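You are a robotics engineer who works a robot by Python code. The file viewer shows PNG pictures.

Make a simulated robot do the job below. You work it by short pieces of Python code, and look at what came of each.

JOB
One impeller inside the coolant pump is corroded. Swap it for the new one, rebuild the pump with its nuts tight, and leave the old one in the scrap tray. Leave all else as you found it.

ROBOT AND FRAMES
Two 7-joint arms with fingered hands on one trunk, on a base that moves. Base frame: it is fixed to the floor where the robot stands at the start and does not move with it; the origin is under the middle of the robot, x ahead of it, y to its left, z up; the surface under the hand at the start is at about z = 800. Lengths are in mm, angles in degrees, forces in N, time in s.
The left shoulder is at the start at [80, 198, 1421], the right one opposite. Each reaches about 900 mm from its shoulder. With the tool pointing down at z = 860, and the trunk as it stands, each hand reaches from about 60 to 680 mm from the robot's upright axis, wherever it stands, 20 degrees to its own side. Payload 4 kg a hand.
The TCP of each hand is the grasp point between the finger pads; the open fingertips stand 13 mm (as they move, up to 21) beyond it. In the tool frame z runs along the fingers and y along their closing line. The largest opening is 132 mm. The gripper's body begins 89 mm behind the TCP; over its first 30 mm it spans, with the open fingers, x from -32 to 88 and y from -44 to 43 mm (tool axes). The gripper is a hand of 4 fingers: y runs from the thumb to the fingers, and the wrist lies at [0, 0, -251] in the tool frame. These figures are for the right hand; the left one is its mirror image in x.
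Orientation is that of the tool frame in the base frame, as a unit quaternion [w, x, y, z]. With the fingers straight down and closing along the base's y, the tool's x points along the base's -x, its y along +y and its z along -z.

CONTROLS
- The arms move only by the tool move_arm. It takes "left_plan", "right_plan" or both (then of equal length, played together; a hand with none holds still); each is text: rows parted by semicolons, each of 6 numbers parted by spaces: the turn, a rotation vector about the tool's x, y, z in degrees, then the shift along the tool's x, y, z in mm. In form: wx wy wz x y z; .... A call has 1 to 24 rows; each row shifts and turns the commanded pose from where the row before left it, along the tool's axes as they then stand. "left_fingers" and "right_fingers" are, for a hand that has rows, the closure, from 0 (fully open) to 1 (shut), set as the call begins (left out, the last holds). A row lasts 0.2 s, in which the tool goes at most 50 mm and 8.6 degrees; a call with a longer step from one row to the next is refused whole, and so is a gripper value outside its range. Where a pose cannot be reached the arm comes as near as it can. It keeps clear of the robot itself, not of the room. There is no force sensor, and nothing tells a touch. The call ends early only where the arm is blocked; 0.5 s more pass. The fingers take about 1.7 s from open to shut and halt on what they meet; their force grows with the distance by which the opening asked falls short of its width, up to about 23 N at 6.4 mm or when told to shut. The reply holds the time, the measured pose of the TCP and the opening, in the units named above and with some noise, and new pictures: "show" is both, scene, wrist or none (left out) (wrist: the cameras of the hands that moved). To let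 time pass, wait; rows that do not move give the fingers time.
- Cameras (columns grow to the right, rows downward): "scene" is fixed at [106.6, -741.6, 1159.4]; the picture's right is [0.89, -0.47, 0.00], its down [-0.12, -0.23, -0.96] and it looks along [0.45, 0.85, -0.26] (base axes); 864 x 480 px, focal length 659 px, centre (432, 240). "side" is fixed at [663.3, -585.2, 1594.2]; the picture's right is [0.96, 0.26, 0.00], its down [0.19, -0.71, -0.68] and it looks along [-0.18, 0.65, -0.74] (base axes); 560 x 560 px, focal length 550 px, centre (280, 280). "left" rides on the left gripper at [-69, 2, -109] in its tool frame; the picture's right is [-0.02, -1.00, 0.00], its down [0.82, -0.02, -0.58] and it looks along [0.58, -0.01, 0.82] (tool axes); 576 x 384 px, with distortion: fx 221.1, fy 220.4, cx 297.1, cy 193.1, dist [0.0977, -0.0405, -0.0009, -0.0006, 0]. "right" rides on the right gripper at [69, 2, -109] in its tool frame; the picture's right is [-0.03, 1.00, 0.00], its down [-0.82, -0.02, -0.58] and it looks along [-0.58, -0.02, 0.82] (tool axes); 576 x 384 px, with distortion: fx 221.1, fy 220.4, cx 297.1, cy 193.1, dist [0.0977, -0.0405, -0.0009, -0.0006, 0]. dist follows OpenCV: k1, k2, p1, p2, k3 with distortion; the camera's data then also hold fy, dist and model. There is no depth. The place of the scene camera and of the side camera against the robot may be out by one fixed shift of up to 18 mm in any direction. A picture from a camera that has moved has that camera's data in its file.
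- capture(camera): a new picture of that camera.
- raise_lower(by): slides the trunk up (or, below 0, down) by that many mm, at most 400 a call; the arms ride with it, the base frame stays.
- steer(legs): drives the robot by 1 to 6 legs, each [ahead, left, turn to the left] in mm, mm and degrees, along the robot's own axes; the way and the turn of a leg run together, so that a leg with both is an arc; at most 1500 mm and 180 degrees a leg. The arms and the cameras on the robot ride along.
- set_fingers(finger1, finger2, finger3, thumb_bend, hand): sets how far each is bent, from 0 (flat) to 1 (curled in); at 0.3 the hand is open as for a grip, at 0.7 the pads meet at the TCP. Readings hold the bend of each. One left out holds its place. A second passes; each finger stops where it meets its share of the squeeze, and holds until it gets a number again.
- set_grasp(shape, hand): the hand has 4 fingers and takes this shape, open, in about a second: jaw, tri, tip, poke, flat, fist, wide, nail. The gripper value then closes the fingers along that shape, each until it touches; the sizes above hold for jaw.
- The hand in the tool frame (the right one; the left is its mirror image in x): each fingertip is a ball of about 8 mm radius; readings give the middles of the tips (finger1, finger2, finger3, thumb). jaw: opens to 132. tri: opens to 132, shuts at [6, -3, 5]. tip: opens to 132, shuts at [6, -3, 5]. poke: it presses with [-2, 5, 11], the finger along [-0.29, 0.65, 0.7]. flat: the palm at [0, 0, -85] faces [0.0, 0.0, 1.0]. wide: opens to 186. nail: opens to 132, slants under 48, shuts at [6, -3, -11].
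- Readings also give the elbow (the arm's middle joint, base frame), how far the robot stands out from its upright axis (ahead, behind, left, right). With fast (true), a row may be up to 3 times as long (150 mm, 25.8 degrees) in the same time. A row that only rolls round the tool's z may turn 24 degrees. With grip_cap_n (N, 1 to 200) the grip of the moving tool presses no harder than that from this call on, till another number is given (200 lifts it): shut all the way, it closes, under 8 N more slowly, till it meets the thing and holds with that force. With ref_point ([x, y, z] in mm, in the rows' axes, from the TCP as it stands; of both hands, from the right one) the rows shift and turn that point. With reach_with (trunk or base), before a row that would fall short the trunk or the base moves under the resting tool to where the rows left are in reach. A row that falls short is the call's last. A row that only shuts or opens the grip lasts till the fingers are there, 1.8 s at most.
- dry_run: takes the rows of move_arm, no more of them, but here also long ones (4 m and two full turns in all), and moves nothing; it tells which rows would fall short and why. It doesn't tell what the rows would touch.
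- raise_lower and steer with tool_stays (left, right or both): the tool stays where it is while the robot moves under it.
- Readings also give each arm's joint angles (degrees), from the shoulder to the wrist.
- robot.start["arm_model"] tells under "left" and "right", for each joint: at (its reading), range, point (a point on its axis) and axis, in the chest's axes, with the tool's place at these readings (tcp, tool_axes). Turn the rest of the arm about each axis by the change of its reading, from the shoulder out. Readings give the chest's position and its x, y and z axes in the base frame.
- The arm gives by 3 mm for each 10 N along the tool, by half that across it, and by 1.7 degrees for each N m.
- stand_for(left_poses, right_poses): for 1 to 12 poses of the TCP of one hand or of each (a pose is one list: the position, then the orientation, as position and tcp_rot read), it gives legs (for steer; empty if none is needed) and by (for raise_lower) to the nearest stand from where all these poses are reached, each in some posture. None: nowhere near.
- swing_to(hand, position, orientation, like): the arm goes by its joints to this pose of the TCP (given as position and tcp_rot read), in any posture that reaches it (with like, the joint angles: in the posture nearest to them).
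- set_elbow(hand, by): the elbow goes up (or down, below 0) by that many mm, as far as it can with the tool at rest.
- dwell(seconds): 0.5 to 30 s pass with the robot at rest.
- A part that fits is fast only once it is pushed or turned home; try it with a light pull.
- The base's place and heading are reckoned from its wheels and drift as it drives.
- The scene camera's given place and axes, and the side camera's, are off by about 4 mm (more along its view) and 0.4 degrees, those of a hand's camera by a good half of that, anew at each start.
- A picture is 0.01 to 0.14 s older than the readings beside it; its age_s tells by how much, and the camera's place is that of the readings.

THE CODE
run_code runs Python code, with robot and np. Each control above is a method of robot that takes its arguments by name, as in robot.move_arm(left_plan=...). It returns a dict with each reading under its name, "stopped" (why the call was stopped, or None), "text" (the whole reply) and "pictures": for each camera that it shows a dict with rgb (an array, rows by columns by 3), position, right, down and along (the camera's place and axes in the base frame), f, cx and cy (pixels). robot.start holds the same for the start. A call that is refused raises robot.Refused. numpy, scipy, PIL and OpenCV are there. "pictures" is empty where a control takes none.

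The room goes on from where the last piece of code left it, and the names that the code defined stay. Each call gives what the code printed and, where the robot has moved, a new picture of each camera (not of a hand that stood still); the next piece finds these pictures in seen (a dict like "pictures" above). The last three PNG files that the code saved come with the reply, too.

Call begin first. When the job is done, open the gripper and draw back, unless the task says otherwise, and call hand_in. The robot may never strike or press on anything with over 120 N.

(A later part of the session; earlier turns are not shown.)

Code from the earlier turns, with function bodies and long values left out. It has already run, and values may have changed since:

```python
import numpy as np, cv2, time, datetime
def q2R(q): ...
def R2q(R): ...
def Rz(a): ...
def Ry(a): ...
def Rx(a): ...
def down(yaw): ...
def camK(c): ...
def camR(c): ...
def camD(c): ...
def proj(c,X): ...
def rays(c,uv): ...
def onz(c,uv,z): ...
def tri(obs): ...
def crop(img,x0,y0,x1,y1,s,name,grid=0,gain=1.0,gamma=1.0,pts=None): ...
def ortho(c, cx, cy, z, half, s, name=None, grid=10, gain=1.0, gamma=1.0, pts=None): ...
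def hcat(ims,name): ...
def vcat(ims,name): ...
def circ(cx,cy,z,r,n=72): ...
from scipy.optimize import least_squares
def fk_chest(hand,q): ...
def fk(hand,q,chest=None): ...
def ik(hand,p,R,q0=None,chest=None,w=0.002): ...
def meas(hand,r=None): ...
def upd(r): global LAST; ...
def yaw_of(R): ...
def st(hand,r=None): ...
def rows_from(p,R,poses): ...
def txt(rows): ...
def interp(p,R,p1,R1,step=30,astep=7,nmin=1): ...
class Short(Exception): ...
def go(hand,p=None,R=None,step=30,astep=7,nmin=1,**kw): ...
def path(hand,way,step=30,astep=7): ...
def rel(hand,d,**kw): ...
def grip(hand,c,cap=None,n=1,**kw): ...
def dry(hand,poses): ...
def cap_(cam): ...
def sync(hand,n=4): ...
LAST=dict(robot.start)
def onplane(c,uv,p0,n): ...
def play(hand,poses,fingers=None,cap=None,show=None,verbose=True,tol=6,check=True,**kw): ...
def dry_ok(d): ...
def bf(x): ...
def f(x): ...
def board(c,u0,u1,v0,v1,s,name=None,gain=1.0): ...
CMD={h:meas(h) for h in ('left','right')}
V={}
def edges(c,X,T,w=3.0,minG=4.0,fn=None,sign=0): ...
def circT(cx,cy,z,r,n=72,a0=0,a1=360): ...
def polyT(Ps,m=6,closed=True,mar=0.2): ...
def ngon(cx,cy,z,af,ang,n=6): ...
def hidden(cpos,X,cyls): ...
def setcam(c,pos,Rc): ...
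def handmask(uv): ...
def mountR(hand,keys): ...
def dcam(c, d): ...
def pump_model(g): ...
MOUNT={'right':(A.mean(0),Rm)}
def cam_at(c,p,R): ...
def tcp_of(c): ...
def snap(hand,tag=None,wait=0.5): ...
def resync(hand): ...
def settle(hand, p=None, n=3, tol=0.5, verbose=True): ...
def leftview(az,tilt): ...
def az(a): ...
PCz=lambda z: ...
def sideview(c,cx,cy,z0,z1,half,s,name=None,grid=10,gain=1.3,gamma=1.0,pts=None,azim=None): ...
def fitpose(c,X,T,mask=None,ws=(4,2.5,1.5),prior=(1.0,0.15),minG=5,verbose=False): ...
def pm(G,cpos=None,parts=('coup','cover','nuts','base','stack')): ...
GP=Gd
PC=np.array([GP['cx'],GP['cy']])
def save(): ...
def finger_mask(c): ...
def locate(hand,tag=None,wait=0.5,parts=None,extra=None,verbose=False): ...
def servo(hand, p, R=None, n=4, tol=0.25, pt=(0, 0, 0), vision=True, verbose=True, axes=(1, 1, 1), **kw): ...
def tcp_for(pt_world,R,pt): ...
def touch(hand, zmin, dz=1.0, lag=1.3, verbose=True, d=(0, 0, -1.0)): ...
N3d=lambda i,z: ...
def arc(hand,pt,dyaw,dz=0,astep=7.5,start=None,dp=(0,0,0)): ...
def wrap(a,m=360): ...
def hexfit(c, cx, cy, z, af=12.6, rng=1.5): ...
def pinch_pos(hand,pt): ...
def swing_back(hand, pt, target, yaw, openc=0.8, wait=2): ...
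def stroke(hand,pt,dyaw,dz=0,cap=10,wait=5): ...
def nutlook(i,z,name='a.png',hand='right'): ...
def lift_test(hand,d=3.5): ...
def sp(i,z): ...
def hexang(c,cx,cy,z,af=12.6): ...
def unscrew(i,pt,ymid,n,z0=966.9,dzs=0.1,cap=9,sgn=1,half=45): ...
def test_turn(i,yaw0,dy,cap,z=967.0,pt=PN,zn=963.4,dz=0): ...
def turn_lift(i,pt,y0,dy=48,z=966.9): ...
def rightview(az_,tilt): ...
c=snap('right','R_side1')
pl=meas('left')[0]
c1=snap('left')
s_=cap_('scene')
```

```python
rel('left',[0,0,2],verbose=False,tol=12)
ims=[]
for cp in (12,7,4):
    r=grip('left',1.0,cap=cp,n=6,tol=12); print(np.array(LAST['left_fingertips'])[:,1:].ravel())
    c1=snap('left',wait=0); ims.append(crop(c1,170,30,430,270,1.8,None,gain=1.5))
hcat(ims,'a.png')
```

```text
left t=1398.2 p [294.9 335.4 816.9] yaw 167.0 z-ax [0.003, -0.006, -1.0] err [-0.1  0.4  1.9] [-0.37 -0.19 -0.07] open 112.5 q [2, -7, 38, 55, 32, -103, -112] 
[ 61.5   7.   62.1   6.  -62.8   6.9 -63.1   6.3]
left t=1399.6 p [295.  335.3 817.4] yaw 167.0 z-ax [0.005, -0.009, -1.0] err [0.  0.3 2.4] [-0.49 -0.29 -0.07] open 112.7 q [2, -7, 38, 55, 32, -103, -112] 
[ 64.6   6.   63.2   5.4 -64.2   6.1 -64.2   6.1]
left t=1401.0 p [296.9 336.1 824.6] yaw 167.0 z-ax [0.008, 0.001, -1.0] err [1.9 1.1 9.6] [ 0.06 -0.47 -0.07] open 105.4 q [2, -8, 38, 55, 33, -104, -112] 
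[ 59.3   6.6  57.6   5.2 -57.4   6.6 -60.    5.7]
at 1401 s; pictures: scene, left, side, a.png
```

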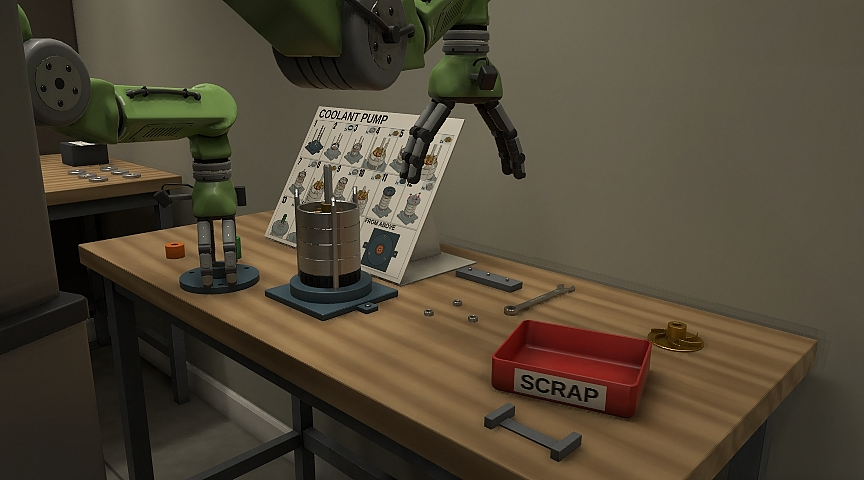

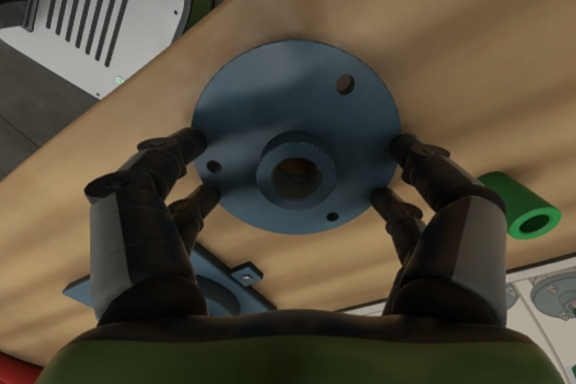

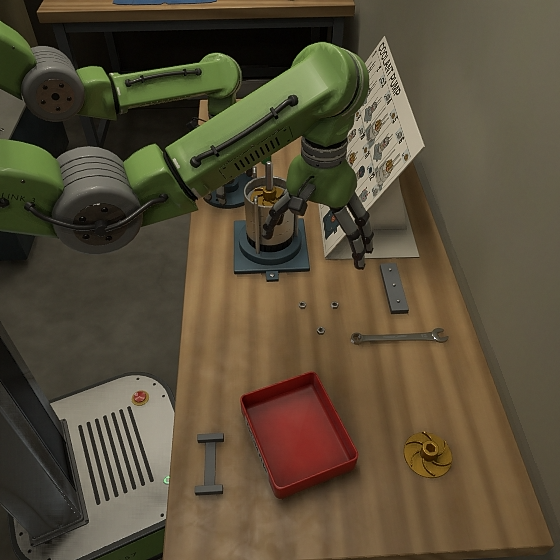

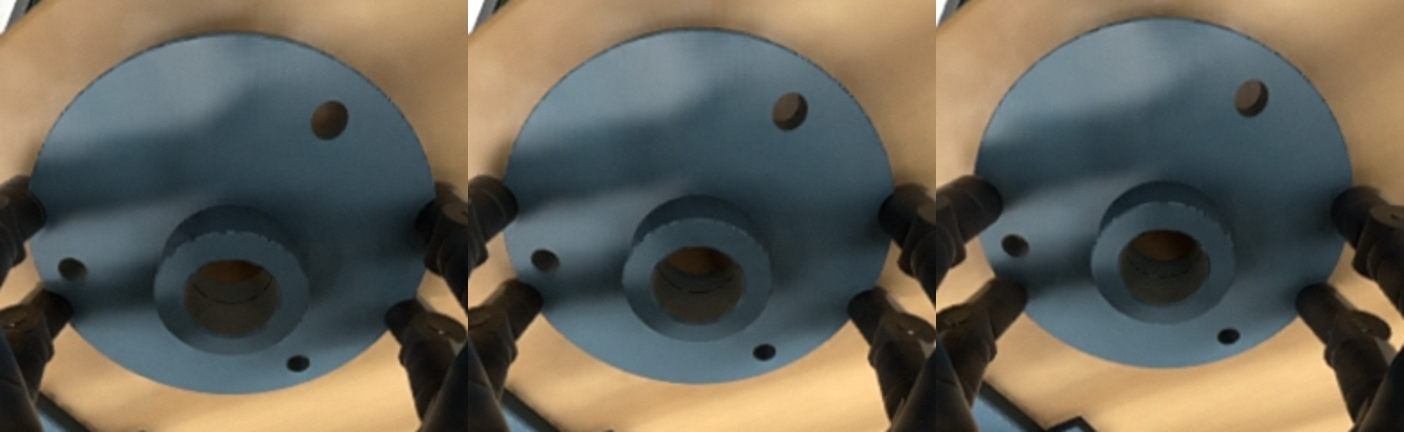

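```python
rel('left',[0,0,6],verbose=False,tol=15,fingers=0.2,cap=200)
grip('left',0.2,n=3,tol=15)
rel('left',[0,0,30],step=10,tol=10); 
def fitobj(cs,model,x0,ws=(4,2.5,1.5),prior=None,minG=4,verbose=True,usemask=True):
    x=np.array(x0,float); x0=x.copy()
    fms=[finger_mask(c) if (usemask and 'tips' in c) else None for c in cs]
    for w in ws:
        obs=[]
        for c,fm in zip(cs,fms):
            X,T,vis=model(x,c); e,n,ok,b=edges(c,X,T,w=w,minG=minG); ok&=vis
            if fm is not None: ok&=fm[np.clip(e[:,1].round().astype(int),0,383),np.clip(e[:,0].round().astype(int),0,575)]==0
            obs.append((e,n,ok))
        def res(y):
            out=[]
            for c,(e,n,ok) in zip(cs,obs):
                r_=((proj(c,model(y,c)[0][ok])-e[ok])*n[ok]).sum(1)/0.3; out.append(np.sign(r_)*np.sqrt(np.log1p(r_**2)))
            out.append((y-x0)/(np.array(prior) if prior is not None else 20.))
            return np.concatenate(out)
        s=least_squares(res,x); x=s.x
    if verbose: print('fit',x,'n',[int(o[2].sum()) for o in obs],'cost/pt %.2f'%(2*s.cost/len(s.fun)))
    return x
def cover_model(x,c):
    cx,cy,z,a=x[:4]; L=[circT(cx,cy,z,64,90),circT(cx,cy,z+17.5,22.9,40)]
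    for i in range(3):
        q=52*az(a+120*i); L.append(circT(cx+q[0],cy+q[1],z,x[4],16))
    X=np.vstack([l[0] for l in L]); T=np.vstack([l[1] for l in L])
    vis=~hidden(np.array(c['position']),X+[0,0,.1],[(cx,cy,22,z,z+17.4)]); return X,T,vis
c=snap('left','cover_table'); xc=fitobj([c],cover_model,[295,335,812,18,5],ws=(6,4,2.5,1.5))
X,T,vis=cover_model(xc,c); s_=cap_('scene')
hcat([crop(c,170,10,430,250,2.6,None,gain=1.5,pts=proj(c,X[vis])),crop(s_,160,220,300,320,5.5,None,gain=1.5)],'a.png')
xh=fitobj([V['cover_grip']],cover_model,[*PC,957,18,5]); 
```

```text
left t=1403.0 p [294.8 335.9 823.8] yaw 167.0 z-ax [0.004, -0.004, -1.0] err [-0.2  0.9  2.8] [-0.25 -0.2  -0.07] open 149.5 q [2, -8, 39, 56, 33, -104, -112] 
left t=1404.0 p [294.4 334.8 854. ] yaw 167.0 z-ax [0.006, -0.003, -1.0] err [-0.6 -0.2  3. ] [-0.15 -0.33 -0.07] open 149.5 q [2, -11, 44, 58, 36, -110, -109] 
fit [294.7  336.07 813.13  20.09   4.63] n [168] cost/pt 0.66
fit [435.23 181.14 957.01  17.96   3.87] n [113] cost/pt 0.74
at 1405 s; pictures: scene, left, side, a.png
```

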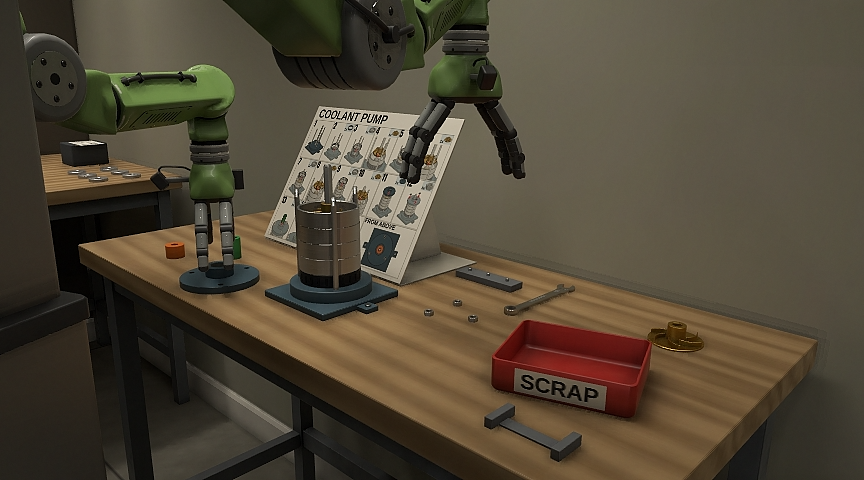

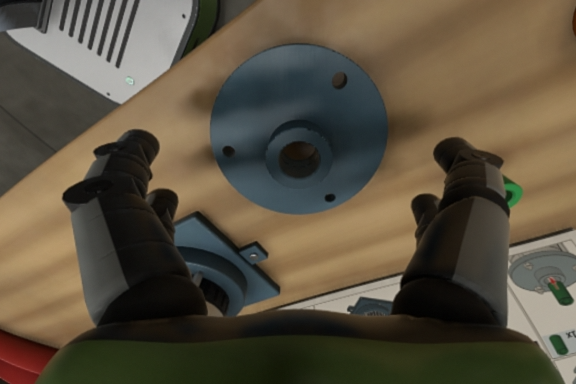

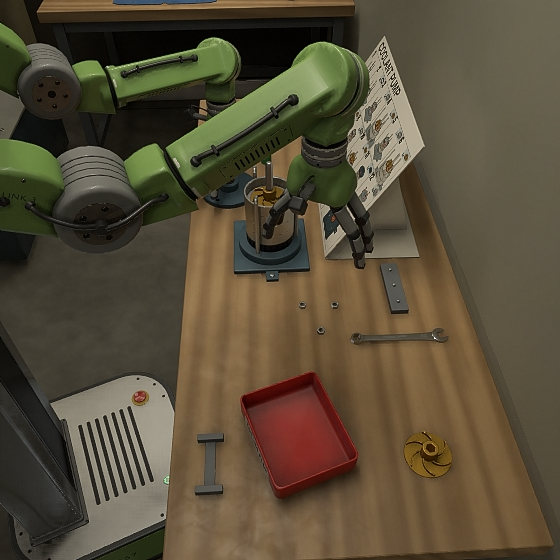

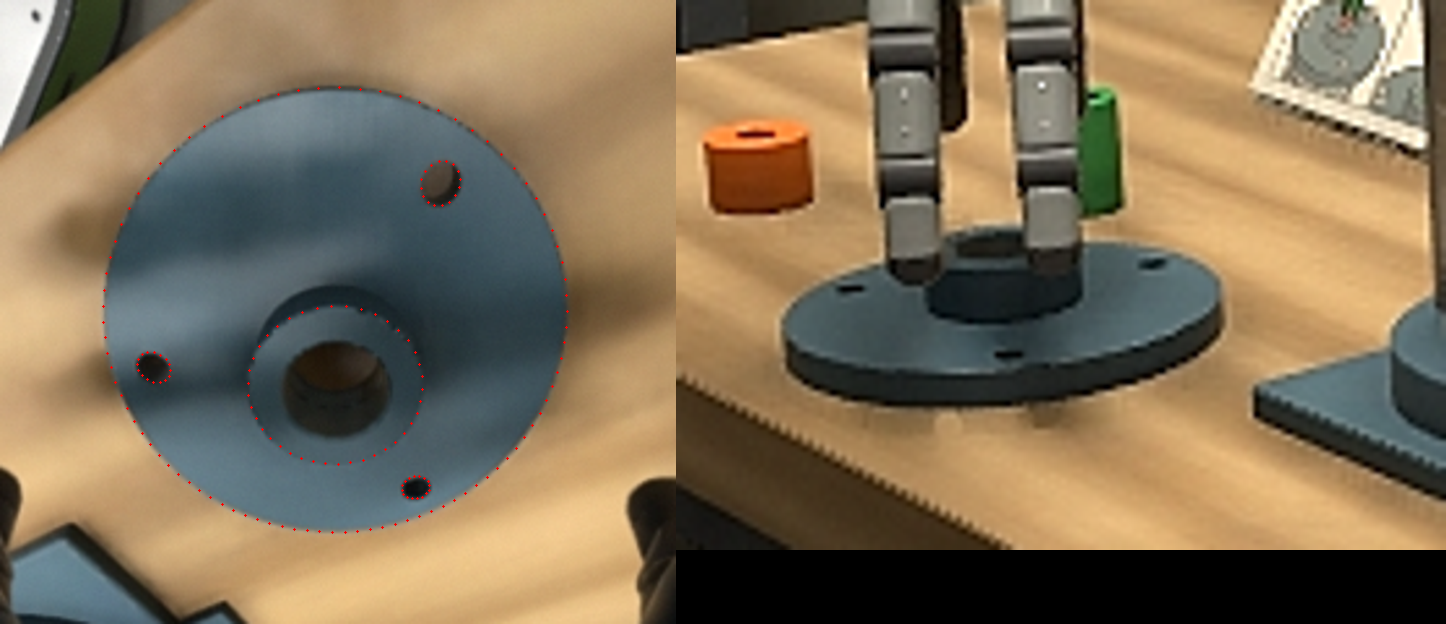

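```python
CV=xc[:2].copy()
grip('left',0.24,n=3)
go('left',[*CV,822],168,step=8,tol=10); servo('left',[*CV,820],168,vision=False,tol=0.7,n=2)
hit,e=touch('left',808); print(np.array(LAST['left_fingertips'])[:,1:].ravel())
r=grip('left',1.0,cap=200,n=10,tol=15); print(np.array(LAST['left_fingertips'])[:,1:].ravel())
c0=snap('left'); st('left'); s_=cap_('scene')
hcat([crop(c0,170,30,430,270,2.6,None,gain=1.5),crop(s_,160,220,300,320,5.5,None,gain=1.5)],'a.png')
```

```text
left t=1406.0 p [294.5 334.9 853.8] yaw 167.0 z-ax [0.004, -0.004, -1.0] err [-0.5 -0.1  2.8] [-0.25 -0.2  -0.07] open 140.1 q [2, -11, 44, 58, 36, -110, -109] 
left t=1407.3 p [293.9 335.7 824. ] yaw 167.9 z-ax [0.002, -0.004, -1.0] err [-0.8  -0.37  2.  ] [-0.24 -0.09 -0.06] open 140.2 q [2, -8, 39, 55, 33, -104, -111] 
  servo 0 [ 0.7   0.47 -4.  ] [0.24 0.09 0.06]
  servo 1 [ 0.4  -1.13  0.7 ] [0.24 0.09 0.06]
  servo 2 [-0.    0.87 -1.3 ] [0.24 0.09 0.06]
touch [(820.3, 819.4), (819.3, 818.4), (818.3, 816.3), (817.3, 816.3), (816.3, 814.3), (815.3, 813.8), (814.3, 814.1), (813.3, 812.6), (812.3, 811.1), (811.3, 810.0), (810.3, 810.9), (809.3, 809.5), (808.3, 809.4), (807.3, 810.1)]
[ 78.8   3.4  79.9   3.1 -78.    2.9 -78.6   3.3]
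left t=1420.9 p [298.6 337.7 813.8] yaw 167.9 z-ax [0.006, 0.003, -1.0] err [3.9 2.5 6.5] [ 0.19 -0.37 -0.06] open 119.2 q [2, -6, 37, 54, 31, -101, -112] 
[ 72.4   6.   67.3   4.6 -63.5   5.  -65.7   4.8]
left t=1421.4 p [298.7 337.1 811.8] yaw 167.9 z-ax [-0.002, 0.002, -1.0] err [4.  1.9 4.5] [ 0.13  0.1  -0.06] open 116.1 q [2, -6, 37, 53, 31, -101, -112]
at 1421 s; pictures: scene, left, side, a.png
```

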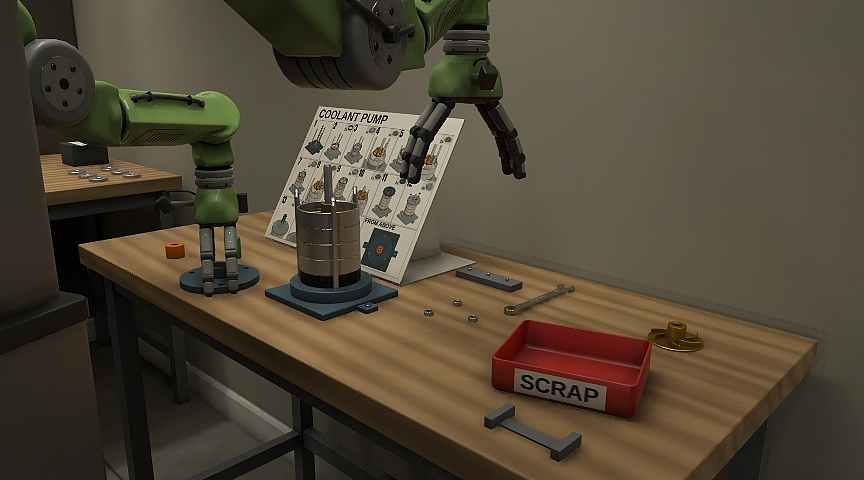

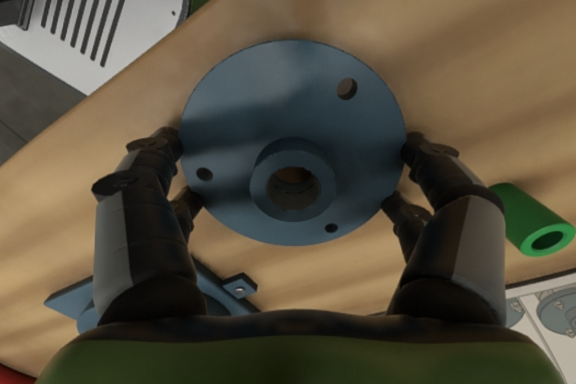

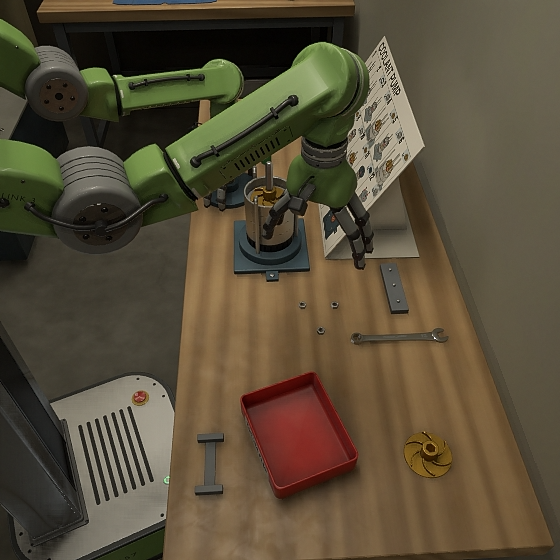

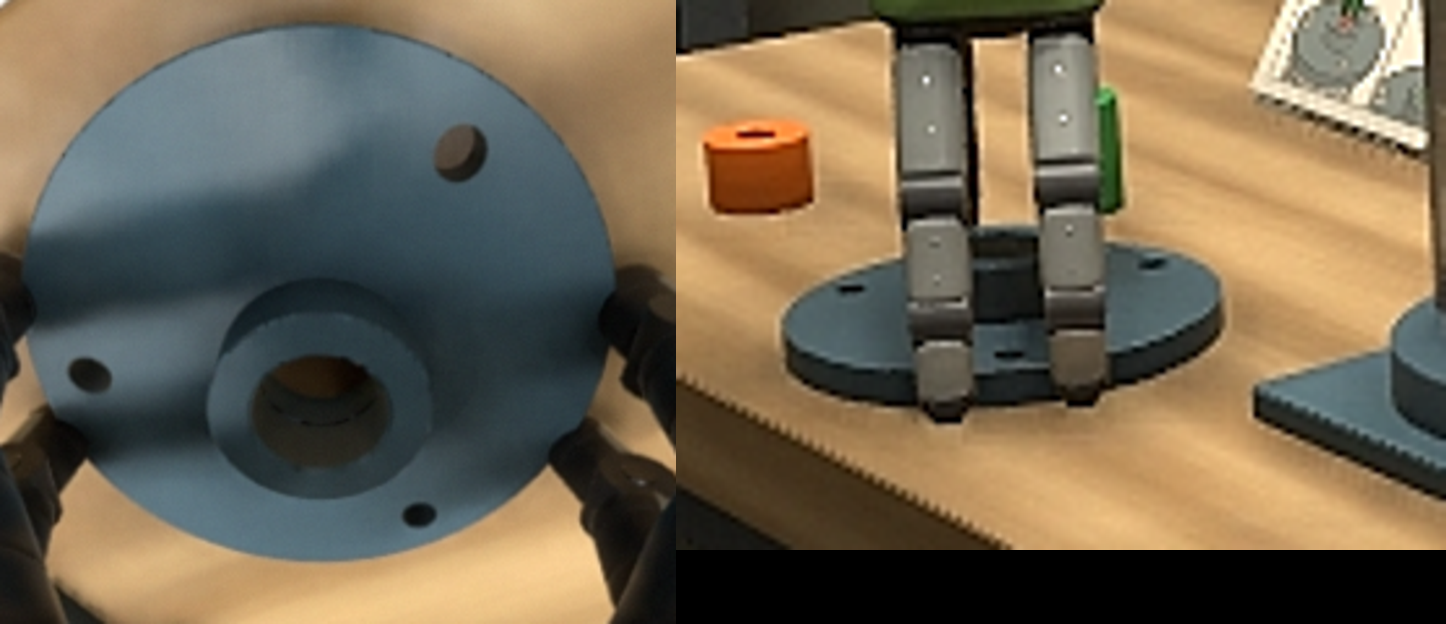

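```python
rel('left',[0,0,4],step=2,tol=15); print(np.array(LAST['left_fingertips'])[:,1:].ravel())
upd(robot.dwell(seconds=1.0)); print(np.array(LAST['left_fingertips'])[:,1:].ravel())
rel('left',[0,0,11],step=2,tol=15); print(np.array(LAST['left_fingertips'])[:,1:].ravel())
def inhand(c):  # the picture with its camera in the tool frame turned z up
    t,Rm=MOUNT[c['hand']]; return cam_at(c,np.zeros(3),CMDR(c))
def CMDR(c): return down(yaw_of(c['tcp'][1]))
for k in range(3):
    c0=snap('left',wait=0.5 if k==0 else 4); x=fitobj([inhand(c0)],cover_model,[0,0,0,20,4.6],ws=(6,4,2.5,1.5)); print(meas('left')[0],np.array(LAST['left_fingertips'])[:,1:].ravel())
s_=cap_('scene')
hcat([crop(c0,170,30,430,270,2.6,None,gain=1.5),crop(s_,160,220,300,320,5.5,None,gain=1.5)],'a.png')
```

```text
left t=1421.9 p [298.6 336.9 811.9] yaw 167.9 z-ax [-0.002, 0.002, -1.0] err [3.9 1.7 0.6] [ 0.13  0.1  -0.06] open 116.0 q [2, -6, 37, 54, 31, -101, -112] 
[ 69.5   7.2  66.2   4.7 -62.    5.1 -64.4   6. ]
[ 69.3   6.5  66.2   4.7 -62.    5.1 -64.4   6. ]
left t=1424.6 p [295.8 334.1 817.5] yaw 168.1 z-ax [0.002, -0.002, -1.0] err [ 1.1 -1.1 -4.8] [-0.13 -0.1   0.07] open 115.5 q [2, -8, 38, 55, 32, -103, -111] 
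[ 69.3   6.5  66.2   4.7 -62.    5.1 -64.4   6. ]
fit [-3.39 -1.6  -1.19 20.3   4.63] n [146] cost/pt 0.63
[296.2 334.5 817.6] [ 69.3   6.5  66.2   4.7 -62.    5.1 -64.4   6. ]
fit [-3.36 -1.68 -1.2  20.28  4.62] n [145] cost/pt 0.77
[296.2 334.4 817.5] [ 69.3   6.5  66.2   4.7 -62.    5.1 -64.4   6. ]
fit [-3.41 -1.71 -1.18 20.28  4.62] n [146] cost/pt 0.73
[296.2 334.4 817.5] [ 69.3   6.5  66.2   4.7 -62.    5.1 -64.4   6. ]
at 1433 s; pictures: scene, left, side, a.png
```

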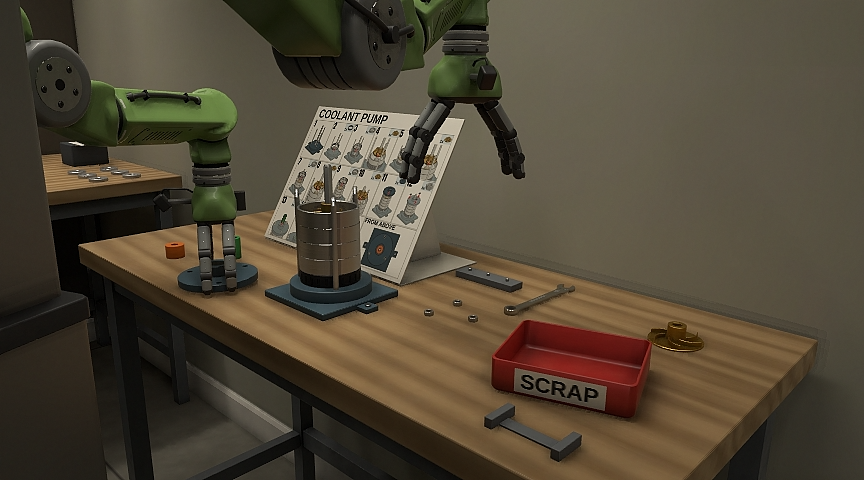

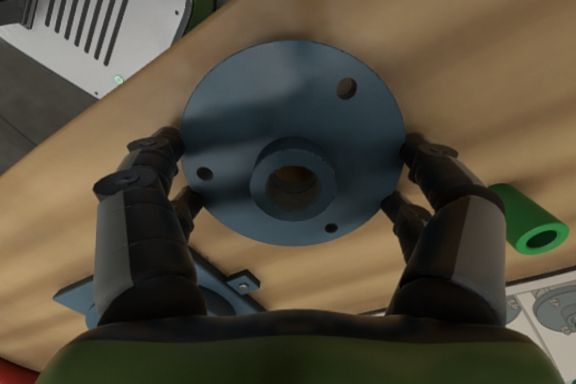

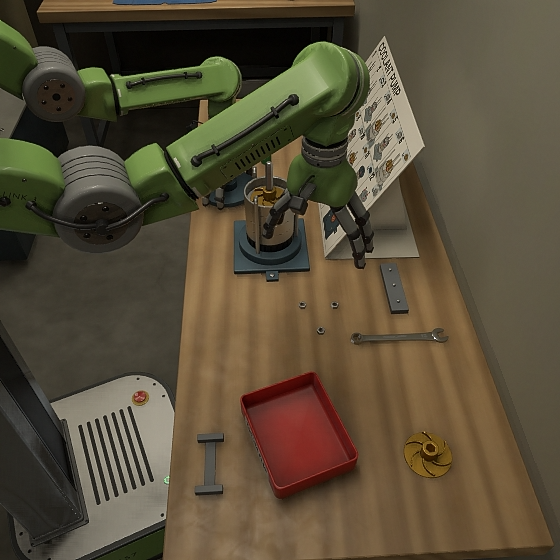

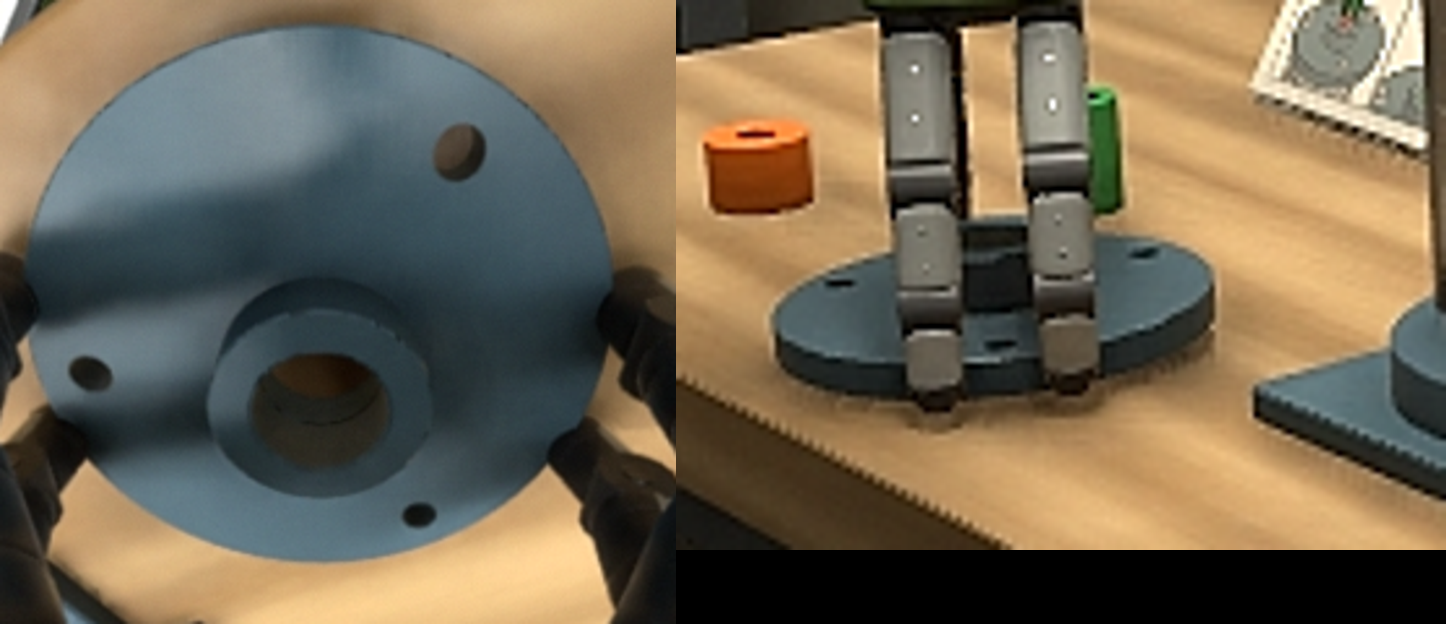

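```python
rel('left',[0,0,-10],step=2,tol=15)
grip('left',0.22,n=4,tol=15)
rel('left',[0,0,40],step=10,tol=10)
c=snap('left','cover_table'); xc=fitobj([c],cover_model,[*CV,812.3,20,4.6],ws=(6,4,2.5,1.5)); CV=xc[:2].copy()
go('left',[280,340,980],168)
upd(robot.set_grasp(shape='jaw',hand='left'))
go('left',PCz(985)-175*az(-42),leftview(-42,40))
resync('right')
go('right',PCz(1050),108); grip('right',0.4)
PARTS=['base','stack']
src10=r'''
def pm2(G,cpos,ztop,rods=True):
    # base, ring, top housing's rim, rod tips
    Gx=dict(G); Gx['ztop']=ztop
    X,T,vis,tag=pm(Gx,cpos,('base','stack'))
    return X,T,vis
'''
GP['ztop']=945.3
ims=[]
for yw in (108,168,48):
    go('right',PCz(1035),yw); c=locate('right','top%d'%yw,verbose=True); ims.append(ortho(c,*PC,945.3,60,5,gain=1.6,grid=10))
hcat(ims[:2],'a.png'); 
crop(V['top108'],200,20,400,220,5,'b.png',gain=1.6)
```

```text
left t=1434.6 p [296.  335.8 812.8] yaw 168.0 z-ax [0.0, 0.002, -1.0] err [1.3 0.6 0.5] [ 0.11 -0.01 -0.05] open 115.3 q [2, -7, 37, 54, 31, -101, -112] 
left t=1436.7 p [296.8 335.4 811.1] yaw 168.1 z-ax [-0.0, -0.002, -1.0] err [ 2.1  0.2 -1.2] [-0.11  0.01  0.07] open 145.6 q [2, -6, 37, 54, 31, -101, -112] 
left t=1437.9 p [296.5 334.9 851.2] yaw 168.1 z-ax [0.002, -0.0, -1.0] err [ 1.8 -0.3 -1.1] [-0.01 -0.11  0.07] open 145.6 q [2, -10, 44, 57, 36, -110, -108] 
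fit [292.21 333.62 811.71  20.04   4.59] n [170] cost/pt 0.71
left t=1439.9 p [280.9 341.4 979.8] yaw 168.1 z-ax [0.006, 0.001, -1.0] err [ 0.9  1.4 -0.2] [ 0.08 -0.35  0.07] open 145.6 q [4, -20, 65, 63, 52, -137, -93] 
left t=1442.8 p [307.  299.6 983.8] yaw 138.1 z-ax [0.475, -0.436, -0.765] err [ 1.79  1.39 -1.2 ] [-0.36  0.16 -0.06] open 131.7 q [21, -20, 59, 62, 91, -135, -132] 
right t=1445.4 p [ 435.4  182.3 1051.9] yaw 107.7 z-ax [-0.001, -0.002, -1.0] err [0.14 1.19 1.9 ] [-0.09  0.07 -0.34] open 131.2 q [-26, -3, 65, 51, 118, 151, -14] 
right t=1447.0 p [ 435.6  181.9 1052. ] yaw 107.7 z-ax [-0.001, -0.002, -1.0] err [0.34 0.79 2.  ] [-0.09  0.07 -0.34] open 77.1 q [-26, -3, 65, 51, 118, 151, -14] 
right t=1447.8 p [ 436.4  182.8 1035.5] yaw 107.7 z-ax [-0.001, -0.002, -1.0] err [1.14 1.69 0.5 ] [-0.09  0.07 -0.34] open 79.6 q [-26, -2, 61, 53, 120, 148, -12] 
fitpose [ 0.2   0.18 -0.13  0.02  0.01  0.04] n 65 med 0.16
right t=1450.6 p [ 436.4  180.4 1033.8] yaw 167.6 z-ax [0.004, -0.002, -1.0] err [ 1.14 -0.71 -1.2 ] [-0.14 -0.22 -0.4 ] open 79.6 q [-26, -6, 71, 43, 126, 140, -66] 
fitpose [-0.28 -0.25 -0.09  0.1  -0.04 -0.03] n 64 med 0.1
right t=1455.0 p [ 436.3  180.5 1033.8] yaw 47.3 z-ax [0.002, -0.004, -1.0] err [ 1.04 -0.61 -1.2 ] [-0.21 -0.09 -0.71] open 79.6 q [-26, 2, 51, 62, 115, 153, 44] 
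fitpose [ 0.54  0.02  0.91 -0.07  0.05  0.05] n 62 med 0.14
at 1456 s; pictures: scene, right, left, side, a.png, b.png
```

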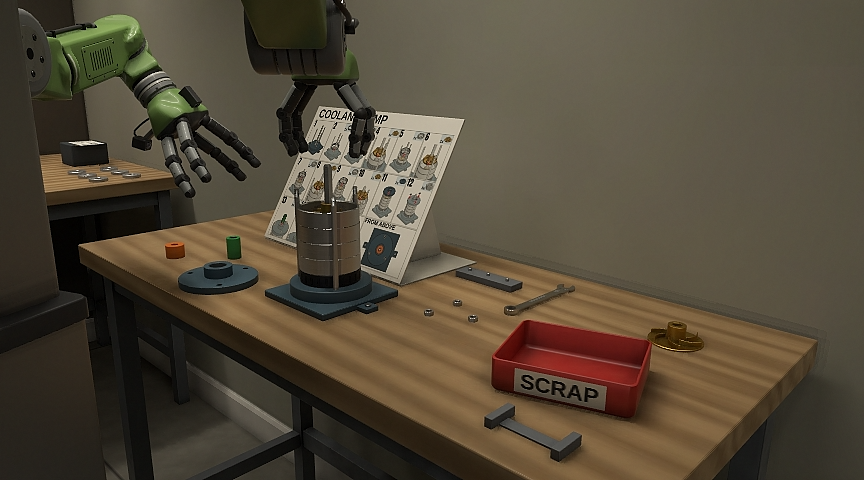

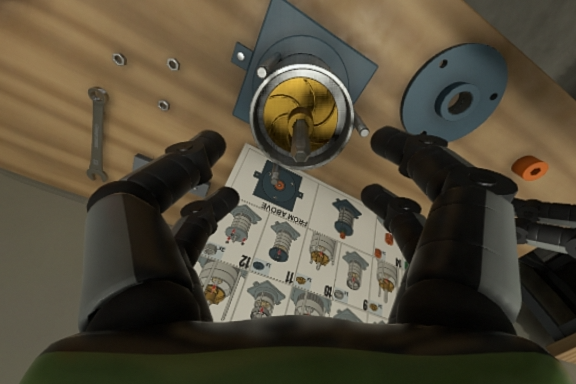

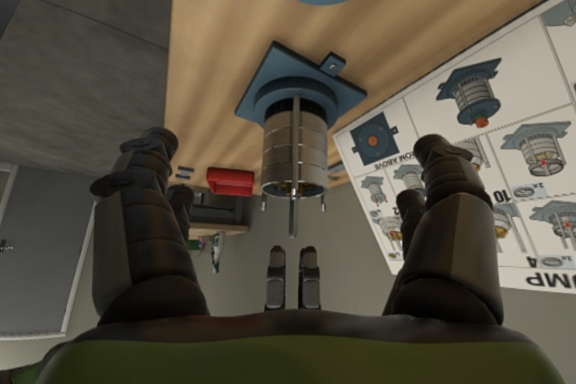

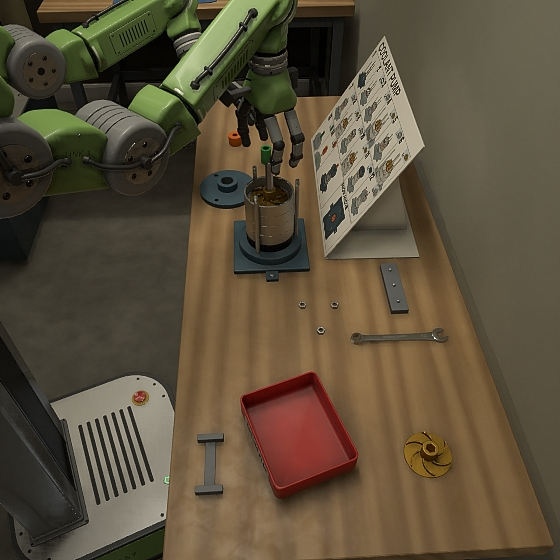

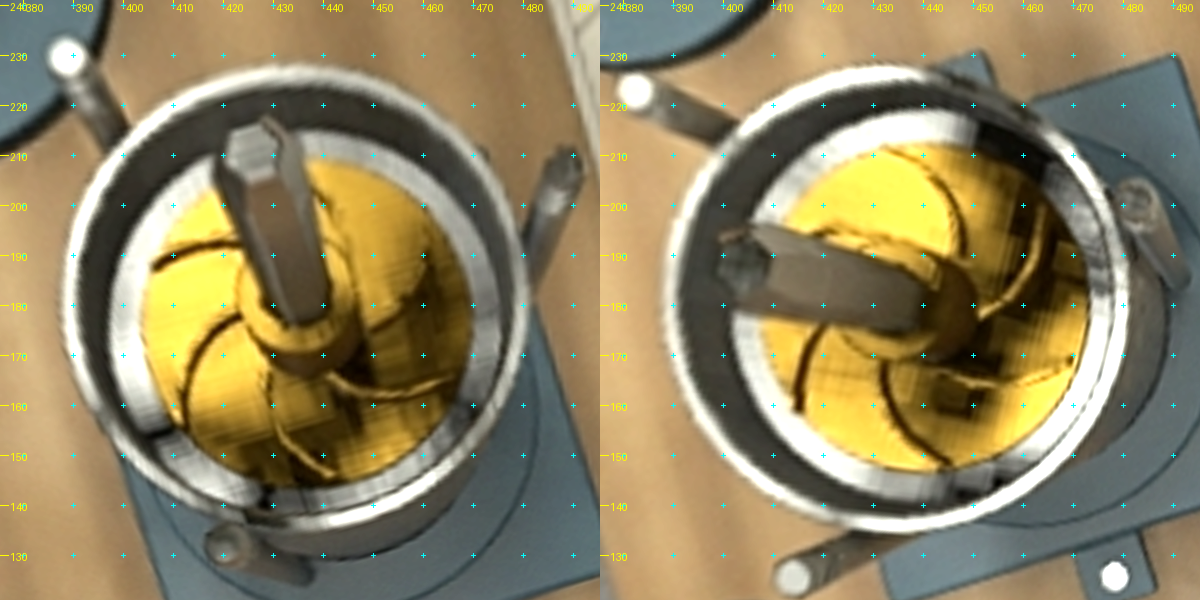

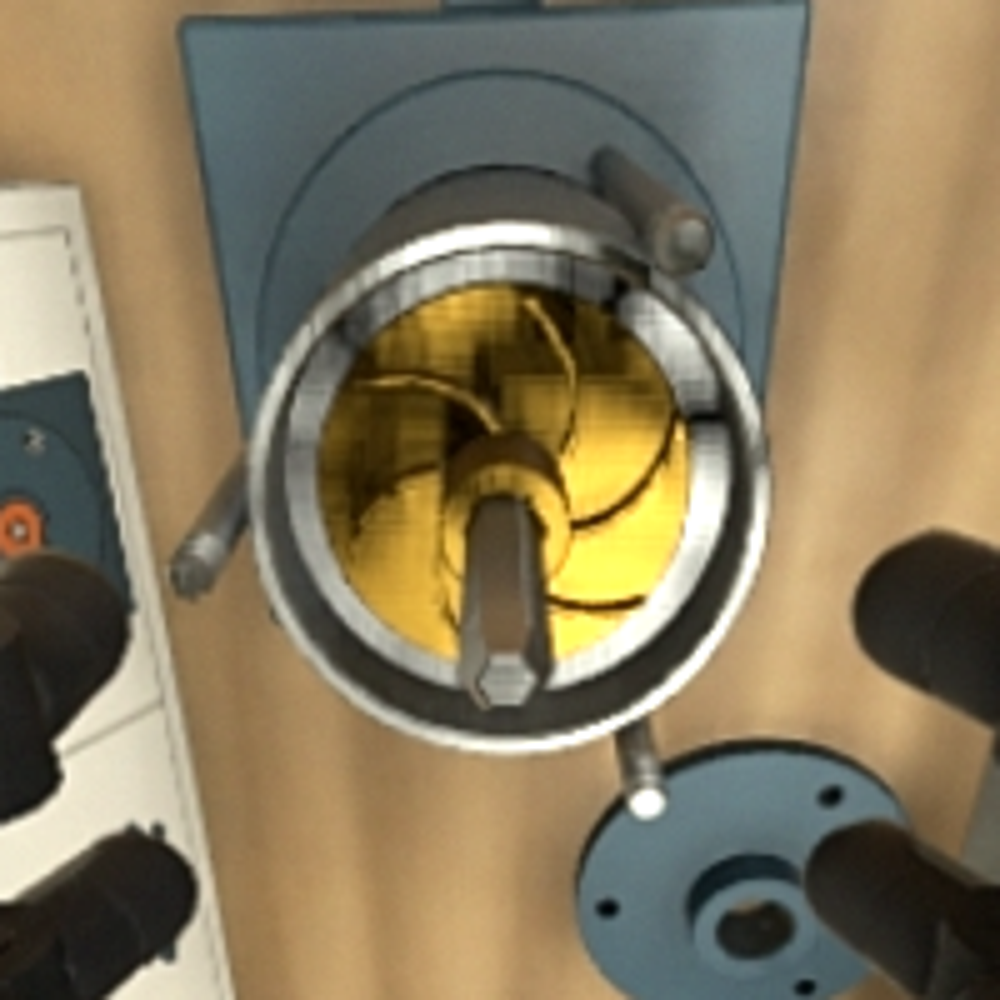

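```python
go('right',[560,60,1040],48); go('right',[720,-130,950],20)
grip('right',0.0)
go('right',[765,-180,870],10); snap('right','n1')
go('right',[750,-150,860],-50); snap('right','n2')
try:
    go('right',[745,-100,850],rightview(-65,30)); snap('right','n3')
except Short as e: print(e)
a=ortho(V['n1'],792,-190,824,50,7,gain=1.6); b=ortho(V['n2'],792,-190,824,50,7,gain=1.6); hcat([a,b],'a.png')
if 'n3' in V: sideview(V['n3'],792,-190,780,850,55,10,'b.png',gain=1.8,grid=5)
```

```text
right t=1457.9 p [ 558.7   62.7 1040.6] yaw 47.5 z-ax [-0.0, -0.004, -1.0] err [-1.3  2.7  0.6] [-0.26  0.01 -0.46] open 79.7 q [-4, -9, 64, 59, 117, 151, 23] 
right t=1460.8 p [ 720.6 -131.7  949.4] yaw 19.9 z-ax [0.002, -0.002, -1.0] err [ 0.6 -1.7 -0.6] [-0.09 -0.13 -0.08] open 79.7 q [28, 9, 39, 54, 135, 126, 37] 
right t=1462.0 p [ 720.3 -131.5  949.7] yaw 19.9 z-ax [0.004, -0.001, -1.0] err [ 0.3 -1.5 -0.3] [-0.07 -0.25 -0.08] open 132.0 q [28, 9, 39, 54, 135, 126, 37] 
right t=1463.3 p [ 763.7 -181.3  869. ] yaw 9.8 z-ax [-0.004, -0.0, -1.0] err [-1.3 -1.3 -1. ] [-0.02  0.23 -0.24] open 132.0 q [34, 25, 20, 43, 147, 105, 52] 
right t=1465.9 p [ 749.2 -151.9  860.4] yaw -50.3 z-ax [-0.002, -0.004, -1.0] err [-0.8 -1.9  0.4] [-0.21  0.1  -0.31] open 132.0 q [31, 24, 15, 49, 146, 106, 116] 
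right t=1468.6 p [ 744.3 -102.2  849.2] yaw -65.5 z-ax [0.211, -0.455, -0.865] err [-0.7 -2.2 -0.8] [-0.   -0.18 -0.43] open 132.0 q [11, 30, 7, 43, 120, 99, 159]
at 1469 s; pictures: scene, right, side, a.png, b.png
```

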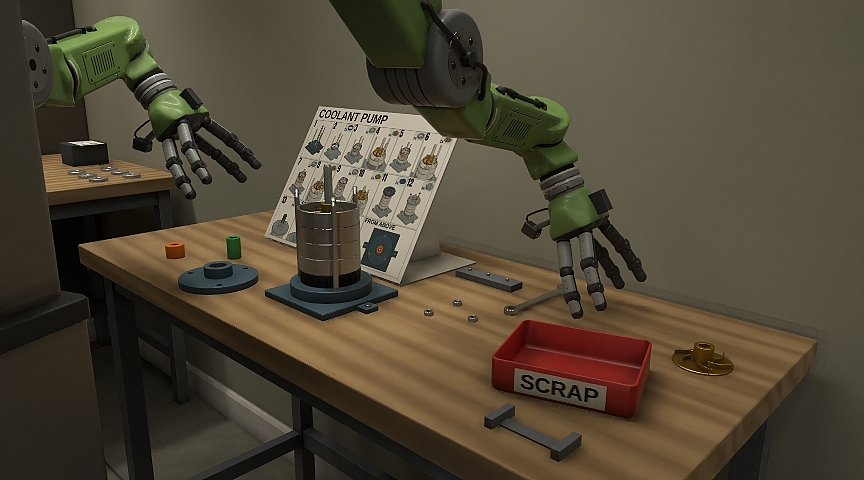

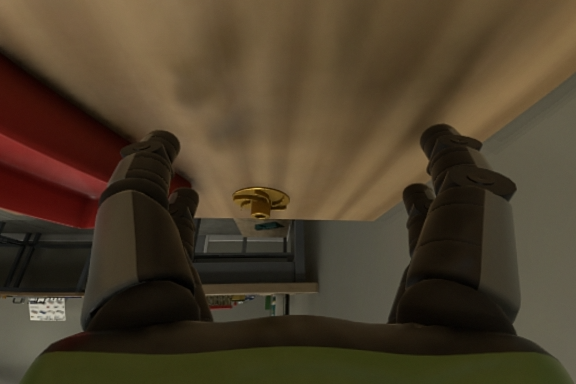

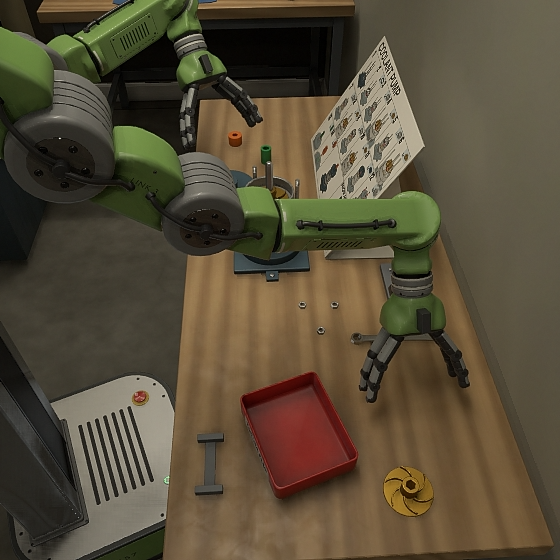

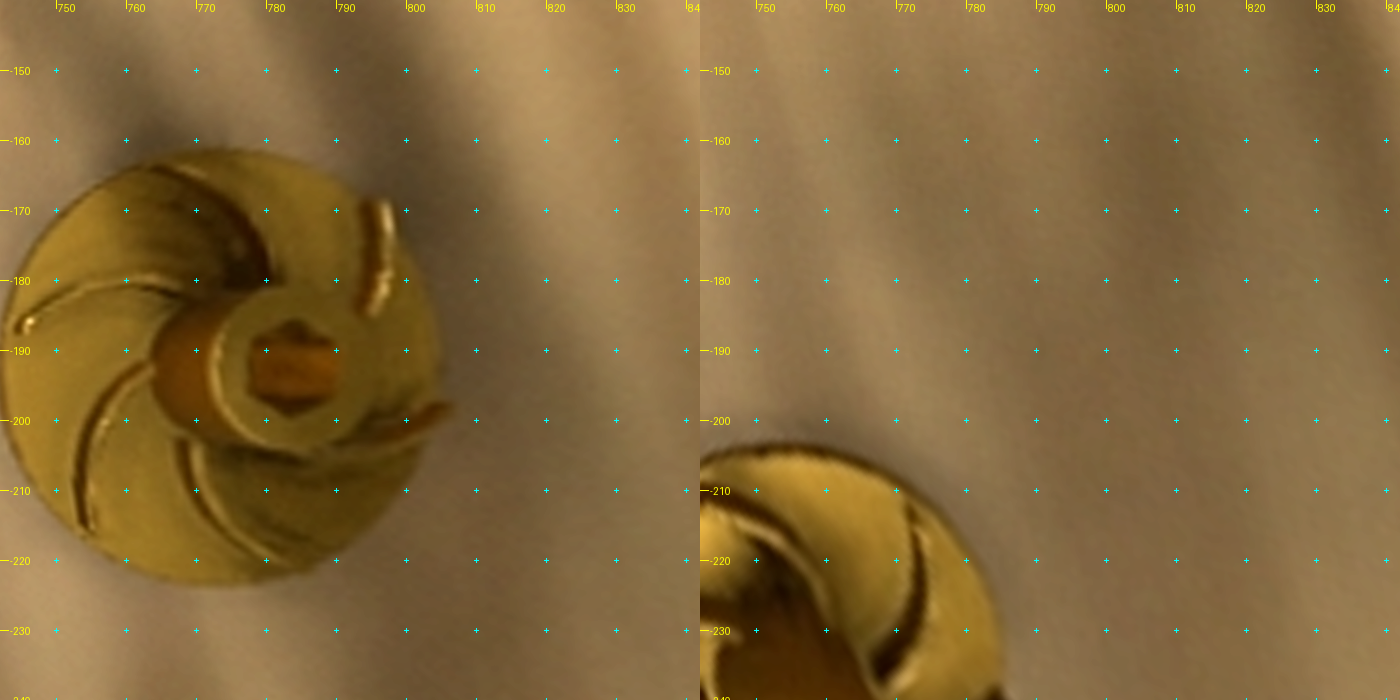

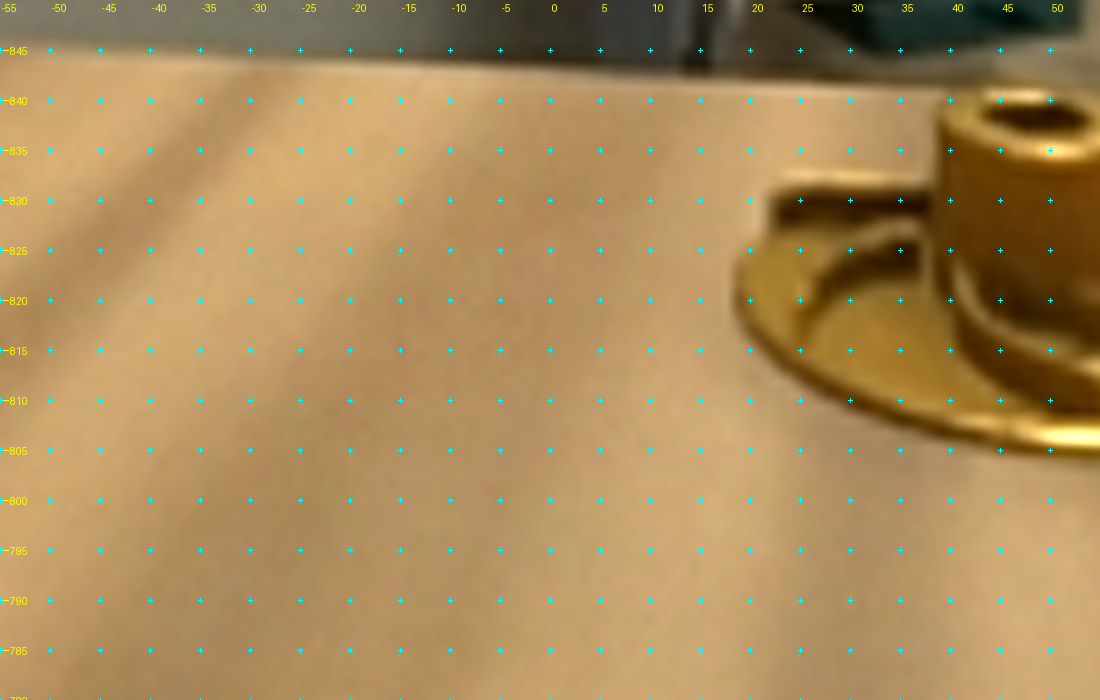

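```python
print(onz(V['n3'],(261,213),824), onz(seen['side'],(411,485),821)+np.array([8,-26,3]))
for k in ('n1','n2','n3'): print(k,V[k]['tcp'][0],(V[k]['tcp'][0]+V[k]['tips']@V[k]['tcp'][1].T)[:,2].min())
hcat([crop(V[k],100,60,500,330,1.25,None,gain=1.5) for k in ('n1','n2','n3')],'c.png')
go('right',[745,-150,900],-30)
go('right',[745,-235,875],-10); snap('right','n4')
go('right',[750,-240,875],70); snap('right','n5')
a=ortho(V['n4'],755,-245,824,50,7,gain=1.6); b=ortho(V['n5'],755,-245,824,50,7,gain=1.6); hcat([a,b],'a.png')
```

```text
[ 756.82 -241.71  824.  ] [ 768.54 -258.95  824.  ]
n1 [ 763.2 -181.1  869.3] 862.1540682217733
n2 [ 749.3 -152.   860.5] 853.4295381119182
n3 [ 744.3 -102.3  849.2] 834.6255709581528
right t=1471.1 p [ 745.8 -154.2  900.2] yaw -30.3 z-ax [-0.001, 0.002, -1.0] err [ 0.8 -4.2  0.2] [ 0.14  0.08 -0.27] open 132.0 q [31, 19, 23, 52, 142, 116, 90] 
right t=1472.2 p [ 744.1 -237.2  874.2] yaw -10.4 z-ax [0.002, 0.002, -1.0] err [-0.9 -2.2 -0.8] [ 0.1  -0.12 -0.44] open 132.0 q [40, 18, 23, 50, 144, 110, 64] 
right t=1475.6 p [ 747.8 -240.7  874.4] yaw 69.8 z-ax [-0.005, -0.003, -1.0] err [-2.2 -0.7 -0.6] [-0.2   0.28 -0.2 ] open 132.0 q [41, 18, 28, 43, 145, 108, -15]
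at 1476 s; pictures: scene, right, side, c.png, a.png
```

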